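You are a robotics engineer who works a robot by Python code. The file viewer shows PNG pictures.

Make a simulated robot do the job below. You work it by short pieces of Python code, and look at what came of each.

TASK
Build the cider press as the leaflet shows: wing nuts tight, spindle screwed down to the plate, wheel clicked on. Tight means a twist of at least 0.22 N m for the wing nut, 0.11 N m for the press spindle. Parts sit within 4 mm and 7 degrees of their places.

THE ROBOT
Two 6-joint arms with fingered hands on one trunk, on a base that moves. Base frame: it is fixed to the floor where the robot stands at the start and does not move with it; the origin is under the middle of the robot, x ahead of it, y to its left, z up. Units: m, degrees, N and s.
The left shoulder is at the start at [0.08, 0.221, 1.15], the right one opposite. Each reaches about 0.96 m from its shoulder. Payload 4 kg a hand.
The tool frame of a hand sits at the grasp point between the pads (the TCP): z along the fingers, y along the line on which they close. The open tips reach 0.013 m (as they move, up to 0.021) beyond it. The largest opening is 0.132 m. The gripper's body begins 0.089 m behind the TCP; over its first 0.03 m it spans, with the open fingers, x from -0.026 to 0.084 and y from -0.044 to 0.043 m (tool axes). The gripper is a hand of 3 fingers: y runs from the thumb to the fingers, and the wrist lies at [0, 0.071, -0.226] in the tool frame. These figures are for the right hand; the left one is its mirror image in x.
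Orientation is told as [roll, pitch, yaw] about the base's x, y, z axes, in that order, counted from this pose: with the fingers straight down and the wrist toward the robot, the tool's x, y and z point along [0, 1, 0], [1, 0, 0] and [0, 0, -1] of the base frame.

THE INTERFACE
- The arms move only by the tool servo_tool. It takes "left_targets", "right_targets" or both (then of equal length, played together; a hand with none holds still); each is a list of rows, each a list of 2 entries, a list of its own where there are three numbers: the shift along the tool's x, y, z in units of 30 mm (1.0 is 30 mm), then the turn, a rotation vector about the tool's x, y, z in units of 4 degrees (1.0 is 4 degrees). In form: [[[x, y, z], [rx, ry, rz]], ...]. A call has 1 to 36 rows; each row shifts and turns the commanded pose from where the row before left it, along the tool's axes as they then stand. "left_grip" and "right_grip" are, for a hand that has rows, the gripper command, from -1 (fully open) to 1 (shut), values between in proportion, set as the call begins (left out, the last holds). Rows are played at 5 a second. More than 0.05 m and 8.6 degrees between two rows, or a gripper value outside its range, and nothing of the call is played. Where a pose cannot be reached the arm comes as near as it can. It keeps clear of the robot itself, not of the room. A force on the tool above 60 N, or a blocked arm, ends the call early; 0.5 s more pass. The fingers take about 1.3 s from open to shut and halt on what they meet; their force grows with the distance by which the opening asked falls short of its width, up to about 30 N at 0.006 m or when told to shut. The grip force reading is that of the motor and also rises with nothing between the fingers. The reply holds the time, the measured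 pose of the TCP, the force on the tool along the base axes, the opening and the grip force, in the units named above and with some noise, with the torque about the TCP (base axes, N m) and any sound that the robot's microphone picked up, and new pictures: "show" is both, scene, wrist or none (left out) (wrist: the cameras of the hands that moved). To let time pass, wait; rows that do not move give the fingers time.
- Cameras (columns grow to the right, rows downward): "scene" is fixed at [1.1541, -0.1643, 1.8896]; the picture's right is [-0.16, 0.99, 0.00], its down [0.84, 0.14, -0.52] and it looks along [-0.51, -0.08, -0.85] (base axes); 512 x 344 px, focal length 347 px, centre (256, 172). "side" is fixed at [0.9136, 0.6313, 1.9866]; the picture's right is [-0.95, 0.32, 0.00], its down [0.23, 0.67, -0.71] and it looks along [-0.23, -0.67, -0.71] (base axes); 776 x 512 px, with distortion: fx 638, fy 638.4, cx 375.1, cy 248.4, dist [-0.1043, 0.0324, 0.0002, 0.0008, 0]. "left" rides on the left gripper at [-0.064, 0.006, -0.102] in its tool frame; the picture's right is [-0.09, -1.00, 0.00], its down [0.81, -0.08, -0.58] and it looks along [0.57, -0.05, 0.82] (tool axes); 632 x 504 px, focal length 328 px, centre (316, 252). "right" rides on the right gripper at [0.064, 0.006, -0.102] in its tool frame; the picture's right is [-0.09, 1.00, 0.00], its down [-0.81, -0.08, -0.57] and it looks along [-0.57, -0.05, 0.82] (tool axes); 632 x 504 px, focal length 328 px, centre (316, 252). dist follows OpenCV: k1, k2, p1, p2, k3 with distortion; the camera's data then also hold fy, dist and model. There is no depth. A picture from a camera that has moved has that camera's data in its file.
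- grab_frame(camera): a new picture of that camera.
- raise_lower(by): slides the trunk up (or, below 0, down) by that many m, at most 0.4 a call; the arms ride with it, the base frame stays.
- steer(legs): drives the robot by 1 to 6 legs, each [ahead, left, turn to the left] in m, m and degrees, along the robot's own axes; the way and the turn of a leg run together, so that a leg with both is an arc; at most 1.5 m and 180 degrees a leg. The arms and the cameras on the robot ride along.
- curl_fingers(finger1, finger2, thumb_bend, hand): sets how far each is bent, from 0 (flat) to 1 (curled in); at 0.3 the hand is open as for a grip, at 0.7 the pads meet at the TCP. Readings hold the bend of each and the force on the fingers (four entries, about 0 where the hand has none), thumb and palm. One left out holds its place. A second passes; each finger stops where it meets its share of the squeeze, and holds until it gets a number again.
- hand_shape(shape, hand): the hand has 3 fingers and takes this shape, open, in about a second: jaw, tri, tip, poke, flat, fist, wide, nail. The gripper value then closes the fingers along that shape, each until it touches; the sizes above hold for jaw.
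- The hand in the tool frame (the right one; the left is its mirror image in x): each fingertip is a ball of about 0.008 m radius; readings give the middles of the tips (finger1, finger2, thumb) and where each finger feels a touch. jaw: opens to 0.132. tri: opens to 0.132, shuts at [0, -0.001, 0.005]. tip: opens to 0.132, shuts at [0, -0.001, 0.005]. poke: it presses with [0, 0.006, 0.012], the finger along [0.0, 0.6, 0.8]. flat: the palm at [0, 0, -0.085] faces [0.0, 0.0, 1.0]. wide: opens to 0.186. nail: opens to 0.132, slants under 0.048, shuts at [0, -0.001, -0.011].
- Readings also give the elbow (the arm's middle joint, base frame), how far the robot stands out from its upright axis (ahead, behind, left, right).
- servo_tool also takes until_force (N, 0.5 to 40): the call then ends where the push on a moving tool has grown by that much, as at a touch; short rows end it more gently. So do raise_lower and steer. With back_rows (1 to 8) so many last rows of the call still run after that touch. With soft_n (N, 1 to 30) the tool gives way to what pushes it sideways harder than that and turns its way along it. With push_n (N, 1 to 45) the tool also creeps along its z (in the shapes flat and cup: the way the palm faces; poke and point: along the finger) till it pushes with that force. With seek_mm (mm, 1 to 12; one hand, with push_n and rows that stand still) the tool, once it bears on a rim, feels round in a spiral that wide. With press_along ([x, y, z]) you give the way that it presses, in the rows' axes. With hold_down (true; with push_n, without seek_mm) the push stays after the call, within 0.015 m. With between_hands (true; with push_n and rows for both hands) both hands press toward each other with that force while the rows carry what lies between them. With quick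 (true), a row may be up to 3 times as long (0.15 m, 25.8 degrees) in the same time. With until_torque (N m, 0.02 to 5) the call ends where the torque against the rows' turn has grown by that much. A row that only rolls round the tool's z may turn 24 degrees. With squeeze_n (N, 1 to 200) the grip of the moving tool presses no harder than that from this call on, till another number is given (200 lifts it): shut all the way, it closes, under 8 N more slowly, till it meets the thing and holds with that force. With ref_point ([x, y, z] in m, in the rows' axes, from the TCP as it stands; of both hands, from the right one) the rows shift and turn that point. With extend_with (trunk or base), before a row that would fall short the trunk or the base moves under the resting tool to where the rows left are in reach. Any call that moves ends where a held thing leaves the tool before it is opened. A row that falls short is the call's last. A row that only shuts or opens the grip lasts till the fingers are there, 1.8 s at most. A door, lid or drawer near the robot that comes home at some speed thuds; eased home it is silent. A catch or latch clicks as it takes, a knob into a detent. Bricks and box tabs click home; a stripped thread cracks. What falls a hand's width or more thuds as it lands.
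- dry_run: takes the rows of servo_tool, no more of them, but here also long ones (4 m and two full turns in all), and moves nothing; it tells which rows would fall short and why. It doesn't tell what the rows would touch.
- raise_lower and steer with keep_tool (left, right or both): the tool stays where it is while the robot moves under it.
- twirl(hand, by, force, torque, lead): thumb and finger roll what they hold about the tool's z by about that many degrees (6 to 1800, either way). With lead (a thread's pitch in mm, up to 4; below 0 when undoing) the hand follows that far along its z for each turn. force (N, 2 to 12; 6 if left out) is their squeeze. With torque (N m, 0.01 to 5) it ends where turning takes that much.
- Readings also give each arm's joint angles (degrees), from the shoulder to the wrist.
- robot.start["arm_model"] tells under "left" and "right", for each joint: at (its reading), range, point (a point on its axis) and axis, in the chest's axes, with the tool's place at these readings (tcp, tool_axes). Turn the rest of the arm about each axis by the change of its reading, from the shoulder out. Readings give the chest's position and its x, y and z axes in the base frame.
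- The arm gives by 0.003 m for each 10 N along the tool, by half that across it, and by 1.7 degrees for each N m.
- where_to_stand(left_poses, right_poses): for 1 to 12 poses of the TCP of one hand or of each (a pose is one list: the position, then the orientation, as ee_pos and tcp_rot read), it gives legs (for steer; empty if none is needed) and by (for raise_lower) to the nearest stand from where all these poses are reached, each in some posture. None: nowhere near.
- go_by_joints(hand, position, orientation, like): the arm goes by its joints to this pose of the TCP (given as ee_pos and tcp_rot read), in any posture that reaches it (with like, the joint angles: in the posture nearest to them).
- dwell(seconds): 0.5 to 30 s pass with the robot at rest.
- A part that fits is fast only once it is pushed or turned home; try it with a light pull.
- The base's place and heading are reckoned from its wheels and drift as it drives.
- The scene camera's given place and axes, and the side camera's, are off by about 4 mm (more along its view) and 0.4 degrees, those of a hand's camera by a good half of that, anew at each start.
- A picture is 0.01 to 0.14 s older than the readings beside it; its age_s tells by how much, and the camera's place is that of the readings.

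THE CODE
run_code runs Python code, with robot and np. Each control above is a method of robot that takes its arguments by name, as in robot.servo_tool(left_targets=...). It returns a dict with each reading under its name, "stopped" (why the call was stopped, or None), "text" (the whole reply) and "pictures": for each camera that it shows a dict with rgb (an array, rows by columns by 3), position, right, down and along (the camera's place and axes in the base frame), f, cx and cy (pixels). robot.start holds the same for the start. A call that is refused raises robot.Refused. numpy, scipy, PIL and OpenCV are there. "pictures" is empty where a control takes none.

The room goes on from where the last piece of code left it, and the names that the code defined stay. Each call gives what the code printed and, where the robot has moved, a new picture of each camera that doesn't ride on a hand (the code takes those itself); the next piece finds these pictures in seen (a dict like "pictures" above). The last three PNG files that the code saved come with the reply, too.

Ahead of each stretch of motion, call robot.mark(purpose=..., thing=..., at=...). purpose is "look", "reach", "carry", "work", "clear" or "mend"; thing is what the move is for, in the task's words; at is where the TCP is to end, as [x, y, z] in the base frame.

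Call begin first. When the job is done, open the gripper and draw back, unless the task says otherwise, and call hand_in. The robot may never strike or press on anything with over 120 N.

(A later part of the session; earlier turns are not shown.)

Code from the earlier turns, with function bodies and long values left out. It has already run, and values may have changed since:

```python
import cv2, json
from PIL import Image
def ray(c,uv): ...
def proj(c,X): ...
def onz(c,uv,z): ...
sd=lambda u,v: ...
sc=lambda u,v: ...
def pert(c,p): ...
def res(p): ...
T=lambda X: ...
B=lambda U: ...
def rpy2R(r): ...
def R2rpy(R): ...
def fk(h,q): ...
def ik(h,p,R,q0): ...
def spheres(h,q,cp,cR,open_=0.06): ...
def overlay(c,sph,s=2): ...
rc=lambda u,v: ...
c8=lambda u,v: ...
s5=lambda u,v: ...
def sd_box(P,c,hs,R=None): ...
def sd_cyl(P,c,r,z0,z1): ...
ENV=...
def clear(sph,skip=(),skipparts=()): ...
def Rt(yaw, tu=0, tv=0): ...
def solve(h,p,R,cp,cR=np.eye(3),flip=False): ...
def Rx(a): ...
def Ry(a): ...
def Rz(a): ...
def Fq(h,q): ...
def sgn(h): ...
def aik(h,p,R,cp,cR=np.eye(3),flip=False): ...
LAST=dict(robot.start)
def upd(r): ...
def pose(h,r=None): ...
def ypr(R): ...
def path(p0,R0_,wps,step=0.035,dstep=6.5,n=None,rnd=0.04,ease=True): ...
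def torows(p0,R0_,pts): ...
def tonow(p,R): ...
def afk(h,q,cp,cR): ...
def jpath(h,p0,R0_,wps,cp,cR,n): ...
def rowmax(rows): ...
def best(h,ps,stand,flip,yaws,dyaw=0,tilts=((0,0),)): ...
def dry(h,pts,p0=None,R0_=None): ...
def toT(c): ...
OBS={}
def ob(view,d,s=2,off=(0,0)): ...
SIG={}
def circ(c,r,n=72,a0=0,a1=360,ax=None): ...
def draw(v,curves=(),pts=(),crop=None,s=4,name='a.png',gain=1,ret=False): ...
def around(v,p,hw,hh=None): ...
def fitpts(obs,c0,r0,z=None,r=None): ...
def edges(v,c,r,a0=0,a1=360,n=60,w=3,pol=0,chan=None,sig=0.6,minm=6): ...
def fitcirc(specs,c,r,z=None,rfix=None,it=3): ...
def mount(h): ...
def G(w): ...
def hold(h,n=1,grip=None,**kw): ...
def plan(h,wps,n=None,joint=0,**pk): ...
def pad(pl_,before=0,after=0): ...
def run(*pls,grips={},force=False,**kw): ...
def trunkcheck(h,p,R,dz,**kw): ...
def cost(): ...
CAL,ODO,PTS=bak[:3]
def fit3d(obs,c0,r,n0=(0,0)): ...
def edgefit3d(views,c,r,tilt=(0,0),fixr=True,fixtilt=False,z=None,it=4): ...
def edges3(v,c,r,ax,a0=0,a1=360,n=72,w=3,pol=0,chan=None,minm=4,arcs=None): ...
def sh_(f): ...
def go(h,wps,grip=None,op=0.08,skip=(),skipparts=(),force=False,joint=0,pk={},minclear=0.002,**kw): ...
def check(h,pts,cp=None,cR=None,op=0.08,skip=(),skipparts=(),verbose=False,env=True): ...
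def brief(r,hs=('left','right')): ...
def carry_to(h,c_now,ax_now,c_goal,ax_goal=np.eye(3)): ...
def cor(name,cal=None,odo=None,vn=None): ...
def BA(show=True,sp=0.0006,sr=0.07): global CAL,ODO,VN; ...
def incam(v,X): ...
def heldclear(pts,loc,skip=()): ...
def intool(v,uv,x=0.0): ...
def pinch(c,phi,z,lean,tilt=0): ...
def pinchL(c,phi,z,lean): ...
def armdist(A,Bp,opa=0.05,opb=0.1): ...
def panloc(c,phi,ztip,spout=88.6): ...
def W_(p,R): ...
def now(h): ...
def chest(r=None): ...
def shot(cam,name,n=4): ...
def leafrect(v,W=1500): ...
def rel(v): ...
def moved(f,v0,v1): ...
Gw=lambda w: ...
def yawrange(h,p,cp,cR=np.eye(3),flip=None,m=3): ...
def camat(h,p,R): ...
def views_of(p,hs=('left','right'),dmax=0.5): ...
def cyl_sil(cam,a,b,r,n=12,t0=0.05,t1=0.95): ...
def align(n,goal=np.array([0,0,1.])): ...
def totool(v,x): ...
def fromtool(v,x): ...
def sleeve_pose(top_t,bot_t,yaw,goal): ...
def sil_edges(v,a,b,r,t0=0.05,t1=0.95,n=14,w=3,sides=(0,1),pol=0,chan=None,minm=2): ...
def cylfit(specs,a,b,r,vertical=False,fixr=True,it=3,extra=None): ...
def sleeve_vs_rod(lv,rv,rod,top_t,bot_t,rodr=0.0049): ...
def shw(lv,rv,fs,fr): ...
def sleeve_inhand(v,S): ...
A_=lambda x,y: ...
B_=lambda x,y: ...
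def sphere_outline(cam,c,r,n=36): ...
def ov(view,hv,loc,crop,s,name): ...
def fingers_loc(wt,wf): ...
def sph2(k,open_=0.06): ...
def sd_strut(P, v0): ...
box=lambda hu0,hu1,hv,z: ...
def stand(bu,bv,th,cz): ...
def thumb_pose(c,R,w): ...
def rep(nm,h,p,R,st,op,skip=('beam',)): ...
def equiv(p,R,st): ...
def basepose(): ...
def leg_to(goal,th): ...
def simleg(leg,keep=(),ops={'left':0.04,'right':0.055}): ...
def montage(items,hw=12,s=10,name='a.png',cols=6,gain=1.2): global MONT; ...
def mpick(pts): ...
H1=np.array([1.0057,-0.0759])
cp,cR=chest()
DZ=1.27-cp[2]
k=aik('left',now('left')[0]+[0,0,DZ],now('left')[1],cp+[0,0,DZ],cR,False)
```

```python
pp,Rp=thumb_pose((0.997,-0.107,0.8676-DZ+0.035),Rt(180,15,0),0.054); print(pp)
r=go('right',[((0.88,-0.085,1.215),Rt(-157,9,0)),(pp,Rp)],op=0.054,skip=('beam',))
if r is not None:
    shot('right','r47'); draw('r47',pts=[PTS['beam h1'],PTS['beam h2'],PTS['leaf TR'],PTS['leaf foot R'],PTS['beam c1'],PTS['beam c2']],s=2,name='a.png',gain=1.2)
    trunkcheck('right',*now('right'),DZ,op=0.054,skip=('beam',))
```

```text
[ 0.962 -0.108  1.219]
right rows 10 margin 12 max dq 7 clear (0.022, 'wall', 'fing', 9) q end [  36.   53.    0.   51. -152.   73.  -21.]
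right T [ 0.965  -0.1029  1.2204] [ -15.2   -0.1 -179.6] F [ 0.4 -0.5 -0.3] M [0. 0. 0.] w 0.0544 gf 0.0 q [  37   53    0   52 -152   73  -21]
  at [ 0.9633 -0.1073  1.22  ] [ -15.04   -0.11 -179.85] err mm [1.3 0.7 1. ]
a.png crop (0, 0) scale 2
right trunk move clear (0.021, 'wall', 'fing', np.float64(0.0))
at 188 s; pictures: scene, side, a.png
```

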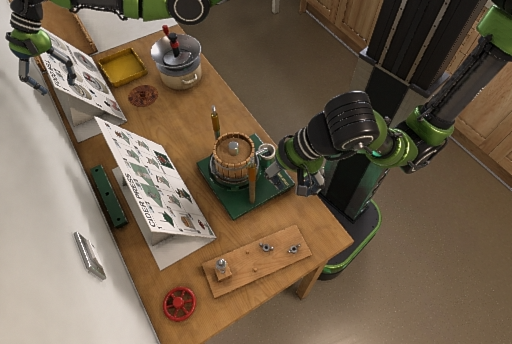

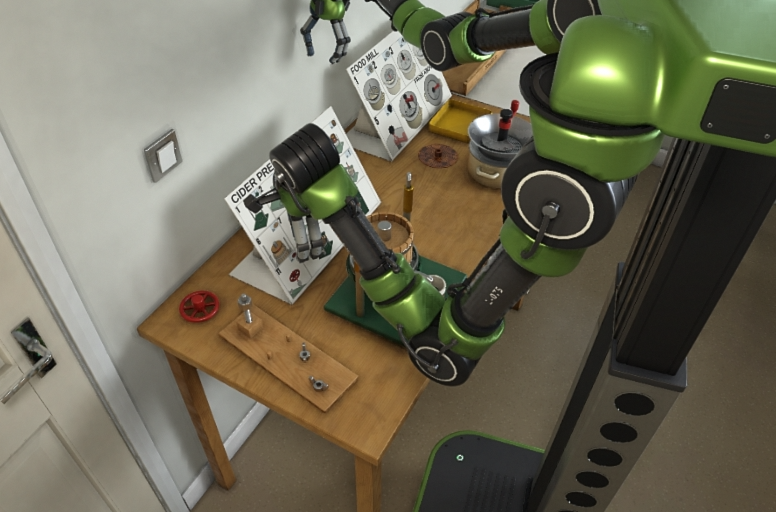

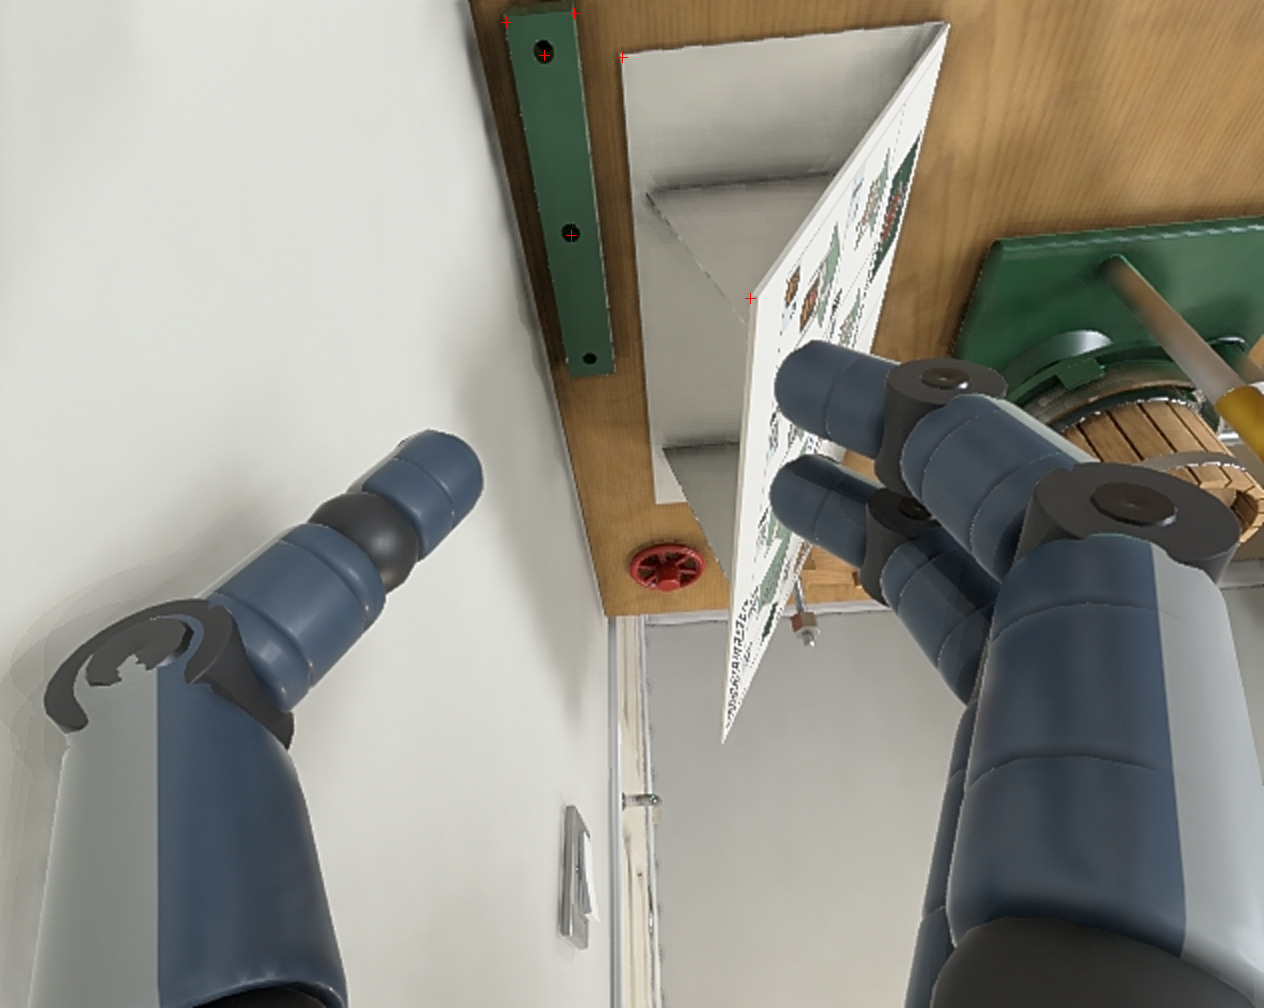

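```python
c=cor('r47')
for uv in [(565,806),(559,928)]:
    o,d=ray(c,np.array(uv)/2); print('switch back edge',(o+d*(0.3423-o[1])/d[1]).round(4))
for uv in [(470,2),(540,330),(604,614)]: print('table edge',onz(c,np.array(uv)/2,0.84).round(4))
ob('r47',{'beam h1':(543.5,51),'beam h2':(570.5,232.5),'leaf foot R':(621,54),'beam c1':(506,15),'beam c2':(574,9),'wheel cap':(668,584)})
for uv in [(590,358),(571,377),(613,374)]: print(onz(c,np.array(uv)/2,0.862).round(4))
r=upd(robot.raise_lower(by=float(DZ))); brief(r)
shot('right','r48'); shot('left','l43')
draw('r48',[circ(np.r_[H1,0.862],0.00575)],pts=[PTS['beam h2'],PTS['leaf foot R'],PTS['beam c1'],PTS['beam c2']],s=2,name='a.png',gain=1.3)
draw('l43',s=2,name='b.png',gain=1.1)
```

```text
switch back edge [1.054  0.3423 1.1495]
switch back edge [1.0551 0.3423 1.23  ]
table edge [ 1.0452 -0.0997  0.84  ]
table edge [1.0493 0.121  0.84  ]
table edge [1.0532 0.5793 0.84  ]
[1.0097 0.137  0.862 ]
[1.0283 0.1546 0.862 ]
[0.9929 0.1554 0.862 ]
left T [0.6202 0.4943 0.9228] [  0.   -0.2 141.3] F [-0.5 -0.1 -0.7] M [-0.029  0.012  0.   ] w 0.0401 gf 0.0 q [ -14   11    0  129   23 -105  157]
right T [ 0.9648 -0.1025  0.9071] [ -15.1    0.  -179.6] F [-0.1 -0.1  0. ] M [-0.023  0.034 -0.01 ] w 0.0544 gf 0.0 q [  37   53    0   52 -151   73  -21]
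a.png crop (0, 0) scale 2
b.png crop (0, 0) scale 2
at 192 s; pictures: scene, side, a.png, b.png
```

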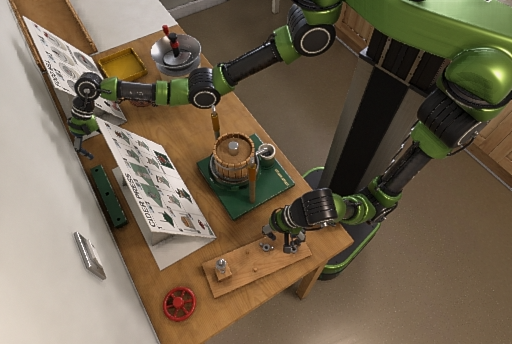

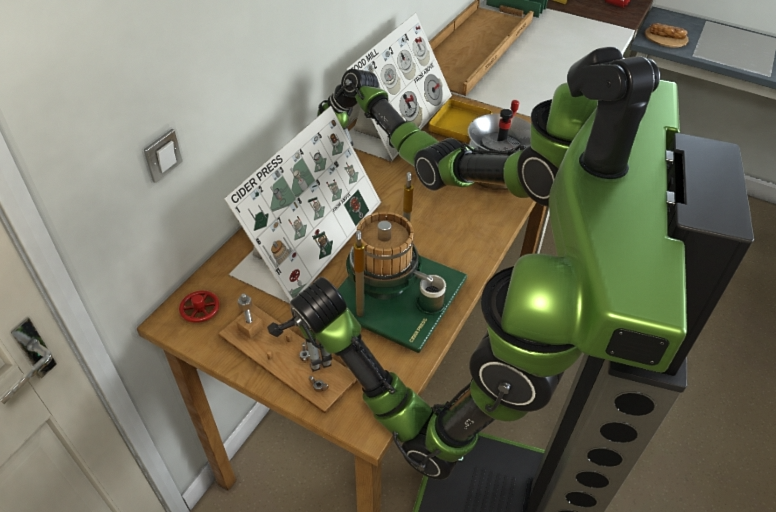

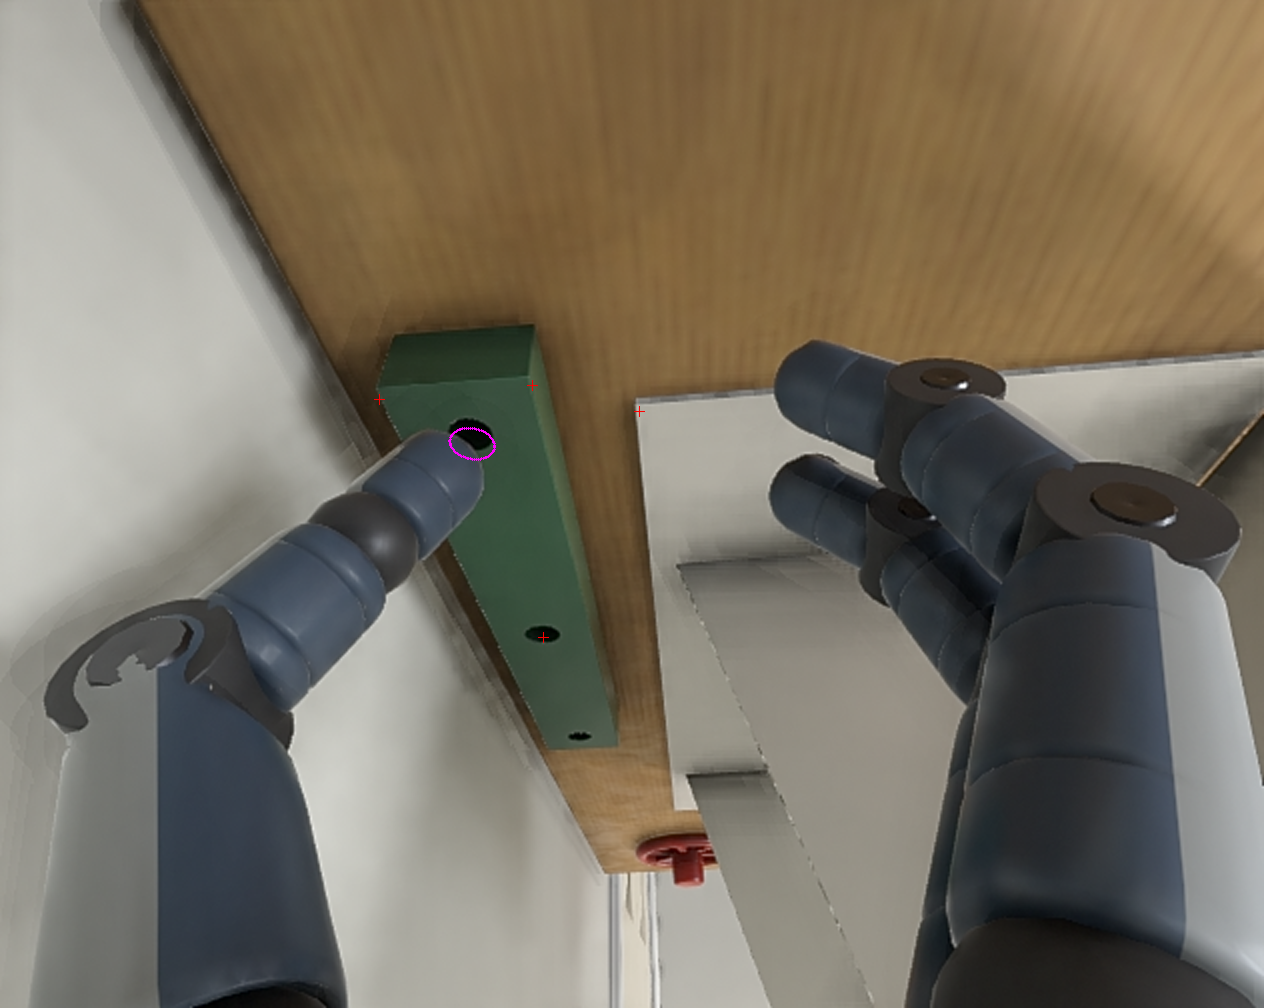

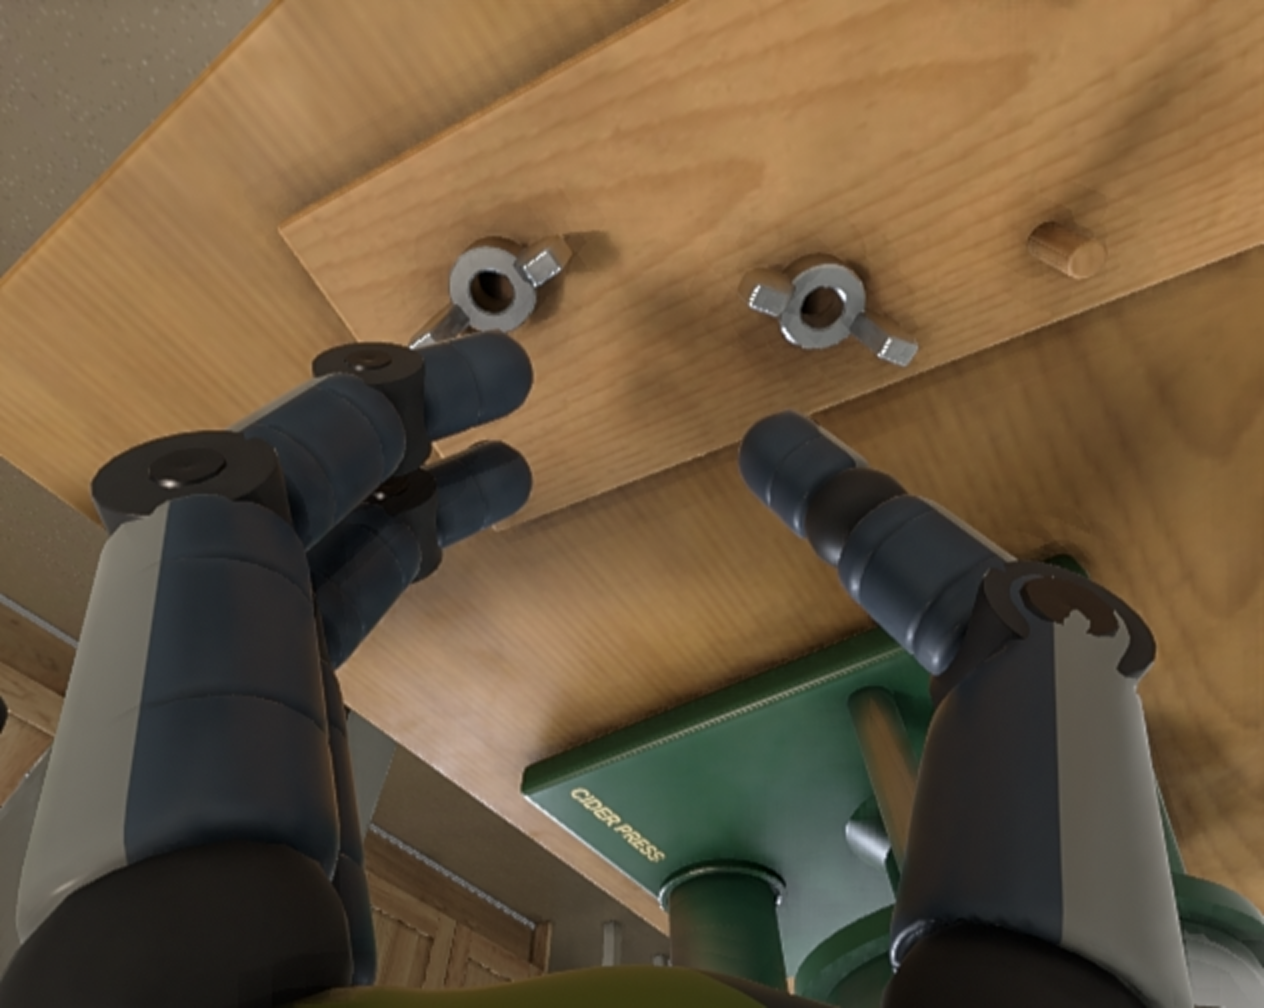

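```python
ENV['wall']=lambda P:1.0495+0.011*(P[:,1]+0.06)-P[:,0]
PTS['beam h3']=np.array([1.0097,0.139,0.861]); PTS['beam c3']=np.array([1.0283,0.1566,0.861]); PTS['beam c4']=np.array([0.9929,0.1574,0.861]); PTS['beam b1']=np.array([1.0238,-0.0935,0.84]); PTS['beam b2']=np.array([0.9865,-0.0937,0.84])
ks=['beam h1','beam h2','beam h3','beam c1','beam c2','beam c3','beam c4','leaf foot R']
montage([('r47',k) for k in ks]+[('r48',k) for k in ks+['beam b1','beam b2']]+[('r3',k) for k in('beam c1','beam c2','beam b1','beam b2')]+[('r2','beam c4'),('r2','beam b2')],hw=15,s=8,gain=1.7)
```

```text
at 192 s; pictures: a.png
```

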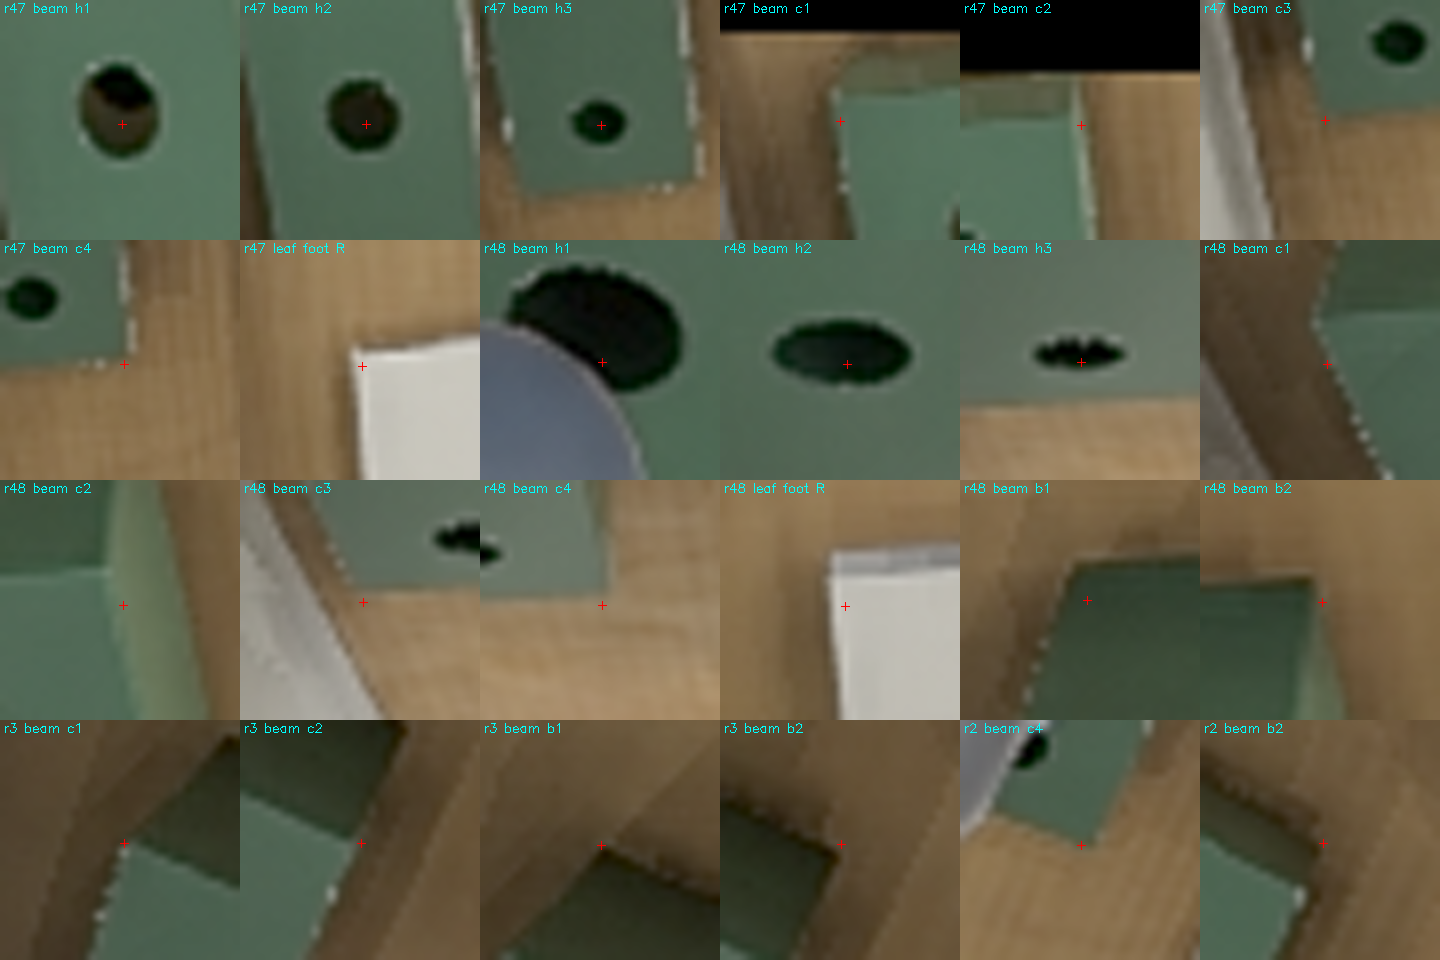

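```python
mpick([(118,110),(363,116),(598,122),(836,95),(1071,117),(1323,117),(133,361),(353,350),(596,328),(842,352),(1079,354),(1315,319),
       (105,569),(353,590),(608,595),(830,575),(1073,565),(1314,576),(127,843),(353,841),(603,850),(839,856),(1090,849),(1320,844)])
BA(show=[k for k in PTS if k.startswith('beam')]+['leaf foot R','wheel cap'])
P=PTS; print('hole spacing',np.linalg.norm(P['beam h1']-P['beam h2']),np.linalg.norm(P['beam h3']-P['beam h2']),'width',np.linalg.norm(P['beam c1']-P['beam c2']),'len',np.linalg.norm(P['beam c4']-P['beam c2']),'thick',P['beam c1']-P['beam b1'],P['beam c2']-P['beam b2'])
for k in('beam h1','beam h2','beam h3'):
    f=edgefit3d([('r47',dict(pol=1,w=2)),('r48',dict(pol=1,w=2))],P[k],0.0058,fixr=False,fixtilt=True); print(k,f['c'],f['r'],f['rms'])
print(LAST['right_fingertips'], now('right')[0], rel('r48')[0])
```

```text
left [-2.1  0.6 -0.5] [-0.01 -0.06  0.36] sd [0.5 0.8 1. ]
right [ 1.7 -2.2  2.5] [-0.06  0.14 -0.19] sd [0.5 0.8 0.9]
side [ 2.4  1.  -3.9] [-0.12 -0.25 -0.03] sd [3.1 3.2 2.4]
scene [3.1 0.  0.6] [ 0.03 -0.4   0.03] sd [2.8 3.  2.1]
odo {0: (array([0.7, 1.6]), np.float64(-0.4)), 2: (array([ 0.8, -0.5]), np.float64(0.03)), 3: (array([-0.3, -0.3]), np.float64(-0.21))}
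view shifts {'l1': [0.1, -0.2, 0.2], 'l17': [0.5, 0.1, 0.0], 'l2': [0.0, 0.3, -0.3], 'l20': [-0.0, -0.0, -0.0], 'l4': [-0.3, 0.1, -0.5], 'l42': [0.1, -0.5, -0.3], 'l5': [0.4, 0.1, 0.8], 'l6': [0.1, 0.4, -0.3], 'l7': [-0.4, -0.1, -0.0], 'l9': [-0.2, 0.2, 0.6], 'r0': [-0.1, -0.1, -0.0], 'r1': [-0.1, 0.2, 0.4], 'r14': [0.3, -0.5, -0.3], 'r15': [-0.0, 0.1, 0.1], 'r2': [-0.4, -0.4, 0.1], 'r22': [-0.2, 0.2, 0.6], 'r3': [-0.0, -0.2, -0.2], 'r4': [-0.1, -0.4, -0.6], 'r45': [-0.2, -0.4, -0.4], 'r46': [0.2, -0.1, -0.1], 'r47': [-0.1, 0.2, -0.1], 'r48': [-0.1, 0.4, 0.6], 'r6': [0.4, 0.4, 0.2], 'r7': [0.2, -0.1, -0.2], 'r_pre': [0.2, 0.1, -0.1]}
beam h1 [ 1.0055 -0.0759  0.8602] [0.6 0.8 1.5] {'scene': 0.2, 'r1': 0.5, 'r2': 0.4, 'r6': 0.1, 'r47': 0.0, 'r48': 0.4}
beam h2 [1.0076 0.0321 0.86  ] [0.6 1.  1.5] {'scene': 0.4, 'r1': 0.3, 'r2': 0.1, 'r47': 0.1, 'r48': 0.2}
leaf foot R [ 0.9619 -0.0654  0.842 ] [0.5 0.8 1.5] {'scene': 0.7, 'r1': 0.5, 'r2': 0.5, 'r3': 0.2, 'r4': 0.3, 'r47': 0.5, 'r48': 0.7}
beam c1 [ 1.0235 -0.094   0.8609] [0.6 0.8 1.5] {'r2': 1.5, 'r1': 0.3, 'r3': 0.4, 'r4': 0.3, 'r6': 0.7, 'r47': 0.8, 'r48': 0.4}
beam c2 [ 0.9863 -0.0936  0.8607] [0.5 0.8 1.6] {'r2': 0.2, 'r1': 0.4, 'r3': 0.3, 'r6': 0.5, 'r47': 0.6, 'r48': 0.2}
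wheel cap [0.9615 0.4724 0.8683] [1.  1.3 1.5] {'r2': 0.5, 'side': 0.3, 'scene': 0.2, 'r47': 0.2}
beam h3 [1.0092 0.1398 0.8604] [0.8 2.1 1.8] {'r47': 0.2, 'r48': 0.1}
beam c3 [1.0287 0.1577 0.8597] [0.9 2.2 1.8] {'r47': 0.4, 'r48': 0.2}
beam c4 [0.9911 0.1579 0.8602] [0.7 1.9 1.8] {'r47': 0.5, 'r48': 0.2, 'r2': 0.3}
beam b1 [ 1.0234 -0.094   0.8397] [0.9 1.4 2.5] {'r48': 0.2, 'r3': 0.2}
beam b2 [ 0.9863 -0.0934  0.8395] [0.6 1.2 2.3] {'r48': 0.1, 'r3': 0.3, 'r2': 0.4}
hole spacing 0.10804495814257924 0.10767175447191608 width 0.03718913755252018 len 0.25153270622190993 thick [0.     0.0001 0.0212] [-0.0001 -0.0002  0.0212]
beam h1 [ 1.0054 -0.0756  0.8603] 0.0057 0.1
beam h2 [1.0074 0.0322 0.8602] 0.00654 0.1
beam h3 [1.0093 0.1401 0.8603] 0.00551 0.1
[[0.0122, 0.0339, 0.0047], [-0.0119, 0.0351, 0.0053], [0.0006, -0.0354, 0.0042]] [ 0.9628 -0.1058  0.9067] [ 0.9626 -0.1053  0.9073]
at 192 s; pictures: none, as the robot has not moved
```

```python
H1=np.array([1.0054,-0.0757]); tb=np.array([0.0002,-0.0353,0.004]); Rd=Rt(180,17,0)
pa=np.r_[H1,0.873]-Rd@tb
r=go('right',[(pa+[-0.002,-0.008,0.012],Rd),(pa,Rd)],op=0.054,skip=('beam',),pk=dict(n=4,rnd=0.01))
shot('right','r49'); c=cor('r49')
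fh=[onz(c,proj(c,PTS[k])[0],0.8603) for k in('beam h2',)]
f=edgefit3d([('r49',dict(pol=1,w=4))],PTS['beam h2'],0.0065,fixr=True,fixtilt=True,z=0.8602); print('h2 seen',f['c'],'thumb',fromtool('r49',tb))
draw('r49',[circ(np.r_[H1,0.8603],0.0057),circ(f['c'],0.0065)],pts=[PTS['beam c1'],PTS['beam c2'],PTS['beam b2'],PTS['leaf foot R']],crop=(100,130,420,420),s=4,name='a.png',gain=1.5)
```

```text
right rows 4 margin 13 max dq 1 clear (0.012, 'wall', 'fing', 3) q end [  34.   52.    0.   48. -150.   68.  -20.]
right T [ 0.9726 -0.0716  0.8796] [ -16.7    0.2 -179.9] F [-0.1 -0.1 -0.1] M [ 0.008 -0.021 -0.01 ] w 0.0544 gf 0.1 q [  34   51    0   51 -151   70  -19]
  at [ 0.9697 -0.0734  0.8795] [-16.67   0.05 179.75] err mm [-0.4  3.3  2.6]
h2 seen [1.0078 0.0347 0.8602] thumb [ 1.005  -0.0726  0.8756]
a.png crop (100, 130) scale 4
at 194 s; pictures: scene, side, a.png
```

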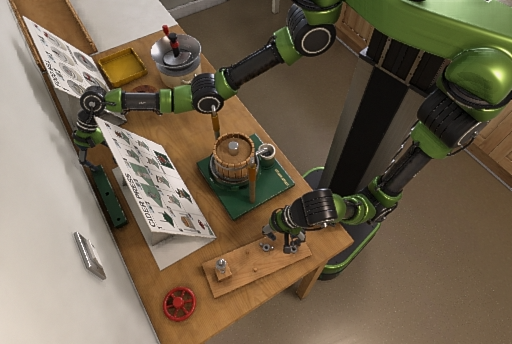

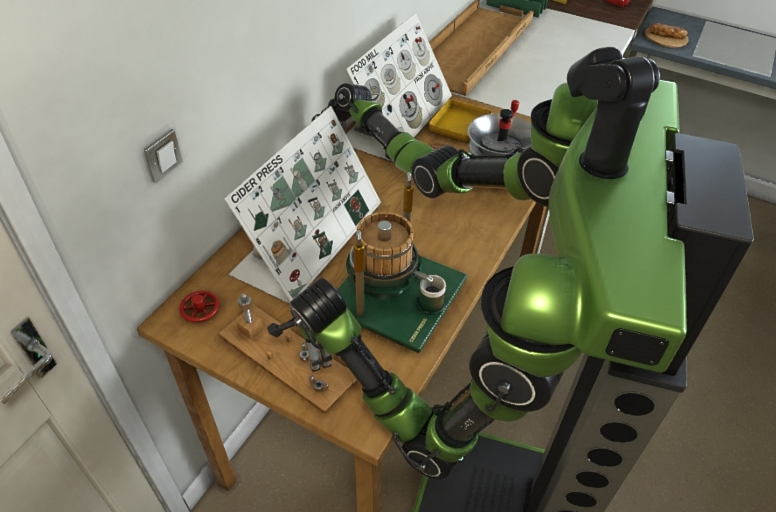

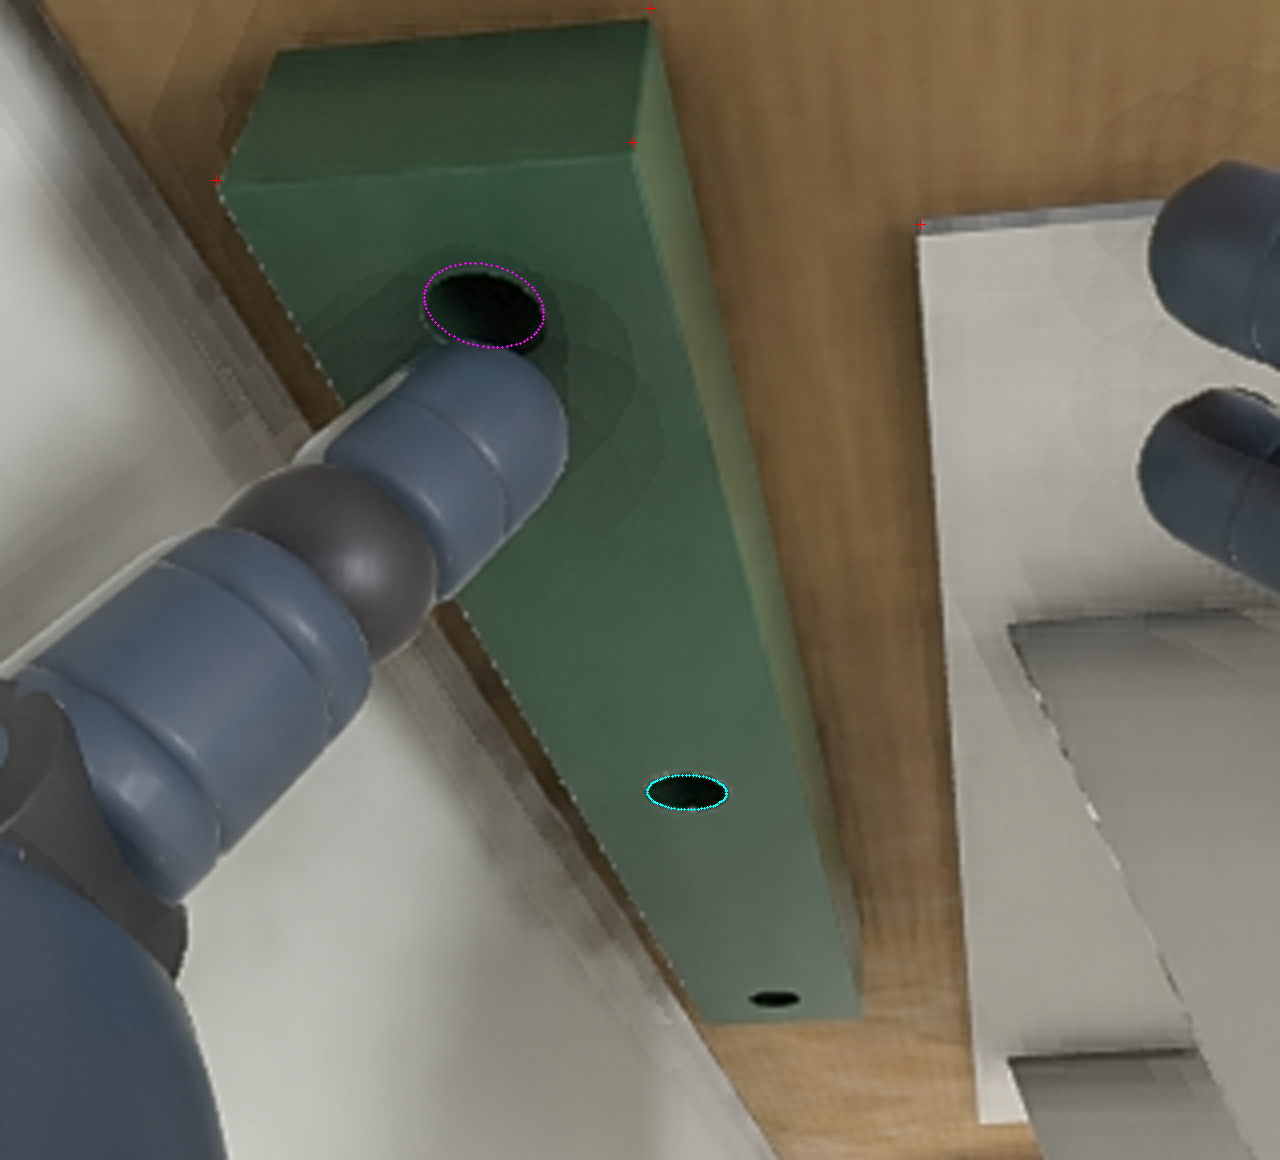

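```python
p1,R1=now('right')
r=go('right',[(p1+[0.0004,-0.002,-0.004],R1),(p1+[0.0004,-0.002,-0.014],R1)],op=0.054,skip=('beam',),pk=dict(n=5,rnd=0,ease=False),until_force=3)
print(r['right_fingertips'],r['right_finger forces'])
shot('right','r50'); print('thumb',fromtool('r50',r['right_fingertips'][2]))
draw('r50',[circ(np.r_[H1,0.8603],0.0057)],pts=[PTS['beam c1'],PTS['beam c2'],PTS['beam b2'],PTS['leaf foot R']],crop=(100,130,420,420),s=3,name='a.png',gain=1.5)
p1,R1=now('right'); t0=p1+R1@tb
DR=np.array([-0.019,-0.094,0]); n=14
w=np.ones(n); w[0]=.4; w[1]=.7; w[-1]=.4; w[-2]=.75; fs_=np.cumsum(w)/w.sum()
ptsD=[]
for f_ in fs_:
    R=Rt(0,-11*f_,0)@Rt(0).T@R1; ptsD.append((t0+DR*np.array([min(1,f_*1.15),f_,0])-R@tb,R))
check('right',ptsD,op=0.054,skip=('beam',),verbose=True); print(dry('right',ptsD,p1,R1))
```

```text
right rows 5 margin 13 max dq 1 clear (0.012, 'wall', 'fing', 0) q end [  34.   51.    0.   47. -151.   67.  -21.]
STOPPED: stopped in row 4 (right hand): the force on the tool changed by as much as was asked; the commanded pose now lies on the row's line, as far along as the tool got
right T [ 0.9723 -0.0731  0.8743] [ -16.7    0.3 -179.9] F [ 0.1 -0.6  1. ] M [ 0.002 -0.028 -0.01 ] w 0.055 gf 0.1 q [  34   51    0   50 -151   69  -20]
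  at [ 0.971  -0.0758  0.8745] [-16.75   0.23 179.7 ] err mm [ 0.9 -0.4  8.9]
[[0.0122, 0.0339, 0.0047], [-0.0119, 0.0351, 0.0053], [0.0006, -0.0354, 0.0042]] [0.0, 0.1, 0.0, 0.0, 1.1, 0.0]
thumb [ 1.0064 -0.0753  0.8704]
a.png crop (100, 130) scale 3
0 [ 0.97  -0.079  0.874] [  34.   52.    0.   48. -151.   68.  -20.] 13 (0.012, 'wall', 'fing')
1 [ 0.969 -0.084  0.874] [  35.   52.    0.   48. -151.   68.  -21.] 13 (0.013, 'wall', 'fing')
2 [ 0.967 -0.092  0.874] [  35.   52.    0.   49. -152.   68.  -21.] 12 (0.015, 'wall', 'fing')
3 [ 0.965 -0.099  0.874] [  35.   52.    0.   49. -152.   68.  -22.] 12 (0.017, 'wall', 'fing')
4 [ 0.964 -0.107  0.874] [  36.   52.    0.   49. -153.   68.  -23.] 11 (0.018, 'wall', 'fing')
5 [ 0.962 -0.115  0.875] [  36.   52.    0.   49. -153.   68.  -23.] 11 (0.02, 'wall', 'fing')
6 [ 0.96  -0.122  0.875] [  37.   52.    0.   49. -154.   68.  -24.] 10 (0.022, 'wall', 'fing')
7 [ 0.958 -0.13   0.875] [  37.   52.    0.   49. -154.   68.  -25.] 10 (0.024, 'wall', 'fing')
8 [ 0.957 -0.137  0.875] [  37.   52.    0.   49. -155.   68.  -25.] 9 (0.02, 'leaf2', 'cam')
9 [ 0.955 -0.145  0.875] [  38.   52.    0.   49. -155.   68.  -26.] 9 (0.015, 'leaf2', 'cam')
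10 [ 0.953 -0.153  0.875] [  38.   52.    0.   49. -156.   68.  -27.] 8 (0.011, 'leaf2', 'cam')
11 [ 0.952 -0.16   0.875] [  38.   52.    0.   48. -156.   67.  -27.] 8 (0.008, 'leaf2', 'cam')
12 [ 0.952 -0.166  0.875] [  39.   53.    0.   47. -156.   67.  -28.] 8 (0.007, 'leaf2', 'cam')
13 [ 0.952 -0.169  0.875] [  39.   53.    0.   47. -156.   67.  -28.] 8 (0.006, 'leaf2', 'cam')
right rows 14 margin 8 max dq 1 clear (0.006, 'leaf2', 'cam', 13) q end [  39.   53.    0.   47. -156.   67.  -28.]
every row is in reach
at 195 s; pictures: scene, side, a.png
```

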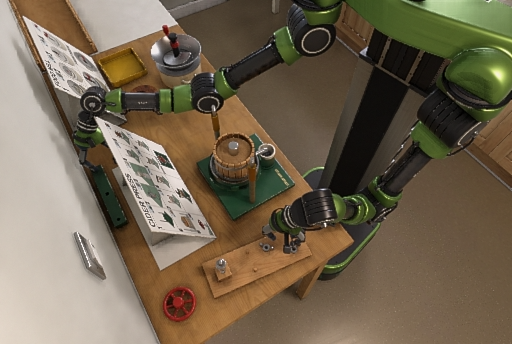

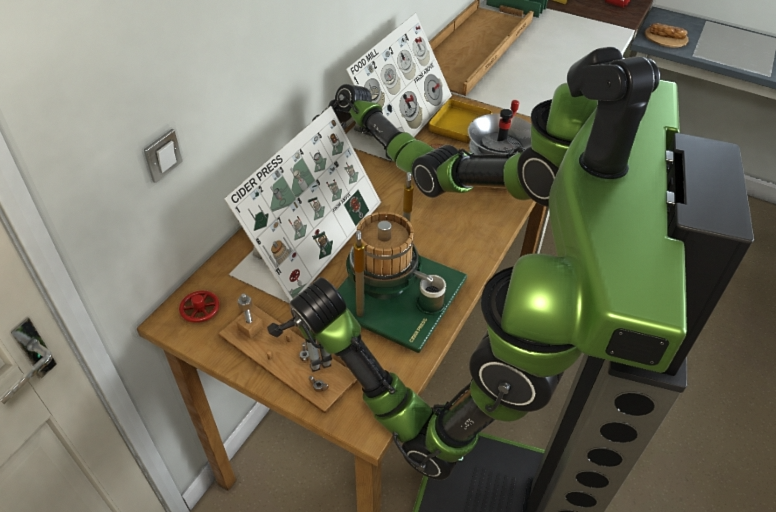

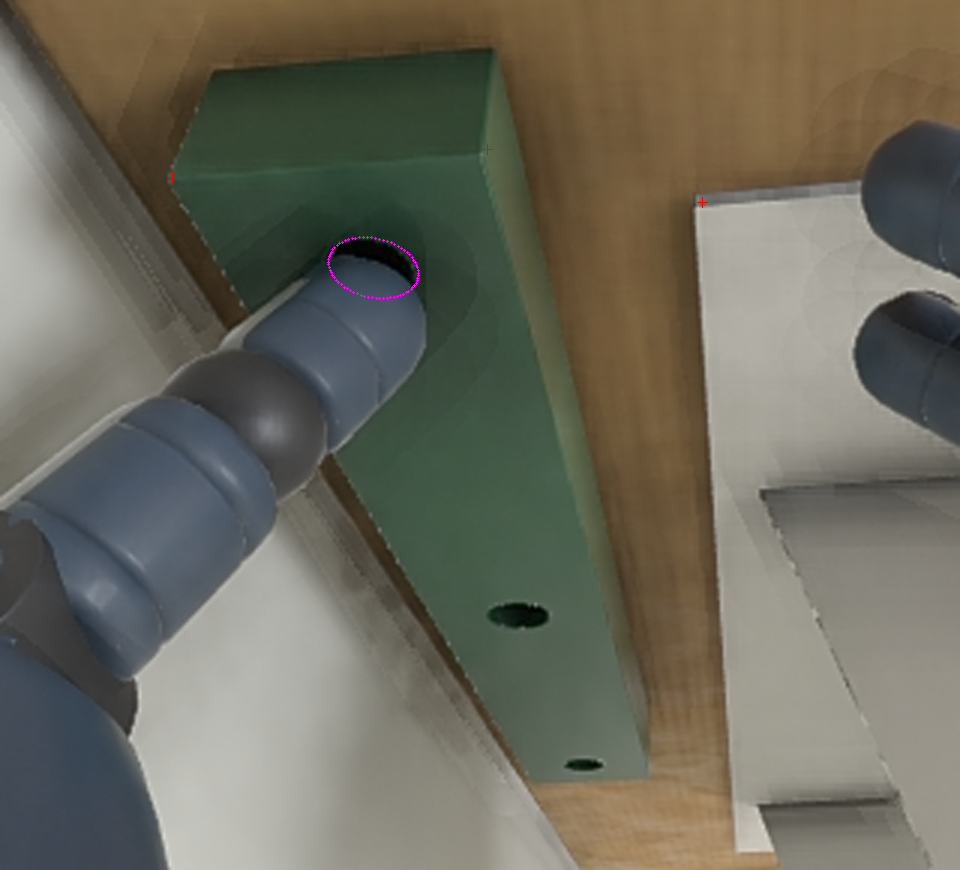

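```python
DR=np.array([-0.019,-0.091,0]); ptsD=[]
for f_ in fs_:
    R=Rt(0,-13*f_,0)@Rt(0).T@R1; ptsD.append((t0+DR*np.array([min(1,f_*1.15),f_,0])-R@tb,R))
check('right',ptsD,op=0.054,skip=('beam',))
robot.mark(purpose='work',thing='beam',at=list(B(ptsD[-1][0])))
rows=torows(p1,R1,ptsD); down=[float(x) for x in ptsD[1][1].T@np.array([0,0,-1.])]
r=upd(robot.servo_tool(right_targets=[[[0,0,0],[0,0,0]]]*2+rows[:3],push_n=10,press_along=down)); brief(r,('right',)); print(r['right_fingertips'],r['right_finger forces'])
shot('right','r51'); print('thumb',fromtool('r51',r['right_fingertips'][2]))
draw('r51',[circ(np.r_[H1,0.8603],0.0057)],pts=[PTS['beam c1'],PTS['beam c2'],PTS['beam b2'],PTS['leaf foot R']],crop=(100,130,420,420),s=3,name='a.png',gain=1.5)
```

```text
right rows 14 margin 5 max dq 1 clear (0.006, 'leaf2', 'cam', 12) q end [  38.   52.    0.   50. -159.   67.  -28.]
right T [ 0.9693 -0.0864  0.8723] [ -14.6    0.7 -179.7] F [1.1 3.5 5.4] M [-0.016 -0.32   0.17 ] w 0.0563 gf 0.1 q [  35   51    0   50 -151   68  -22]
[[0.0122, 0.0339, 0.0047], [-0.0119, 0.0351, 0.0053], [-0.0003, -0.038, 0.0037]] [0.0, 0.0, 0.1, 0.0, 8.6, 0.0]
thumb [ 1.0056 -0.087   0.8683]
a.png crop (100, 130) scale 3
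at 197 s; pictures: scene, side, a.png
```

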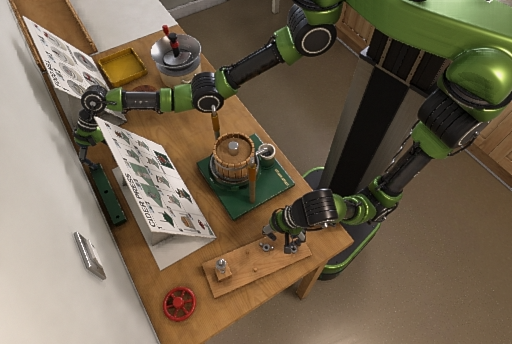

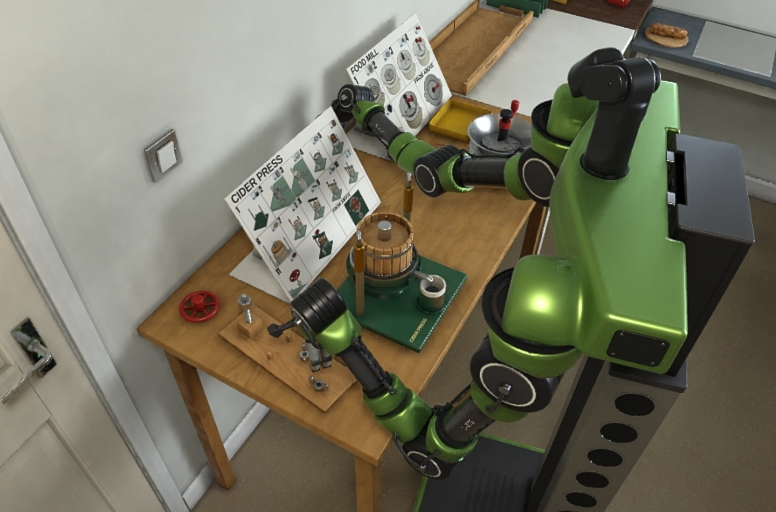

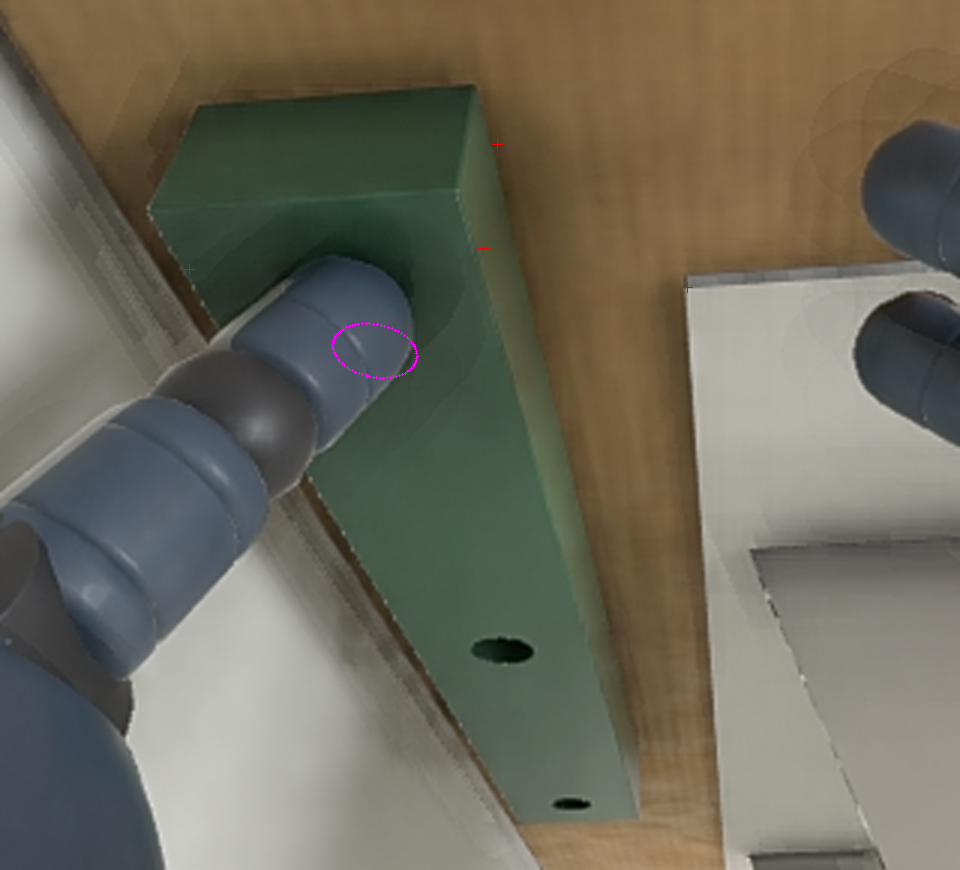

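```python
down=[float(x) for x in ptsD[8][1].T@np.array([0,0,-1.])]
r=upd(robot.servo_tool(right_targets=rows[3:],push_n=9,press_along=down)); brief(r,('right',)); print(r['right_fingertips'],r['right_finger forces'])
shot('right','r52'); print('thumb',fromtool('r52',r['right_fingertips'][2]))
draw('r52',pts=[PTS['leaf foot R']],s=2,name='a.png',gain=1.5)
```

```text
right T [ 0.9546 -0.1612  0.8701] [  -4.     0.7 -179.4] F [1. 4. 8.] M [ 0.032 -0.296  0.13 ] w 0.0543 gf 0.0 q [  38   51    0   50 -158   66  -28]
[[0.0122, 0.0339, 0.0047], [-0.0119, 0.0351, 0.0053], [-0.0002, -0.0355, 0.0032]] [0.1, 0.1, 0.0, 0.0, 10.2, 0.1]
thumb [ 0.9871 -0.162   0.8674]
a.png crop (0, 0) scale 2
at 199 s; pictures: scene, side, a.png
```

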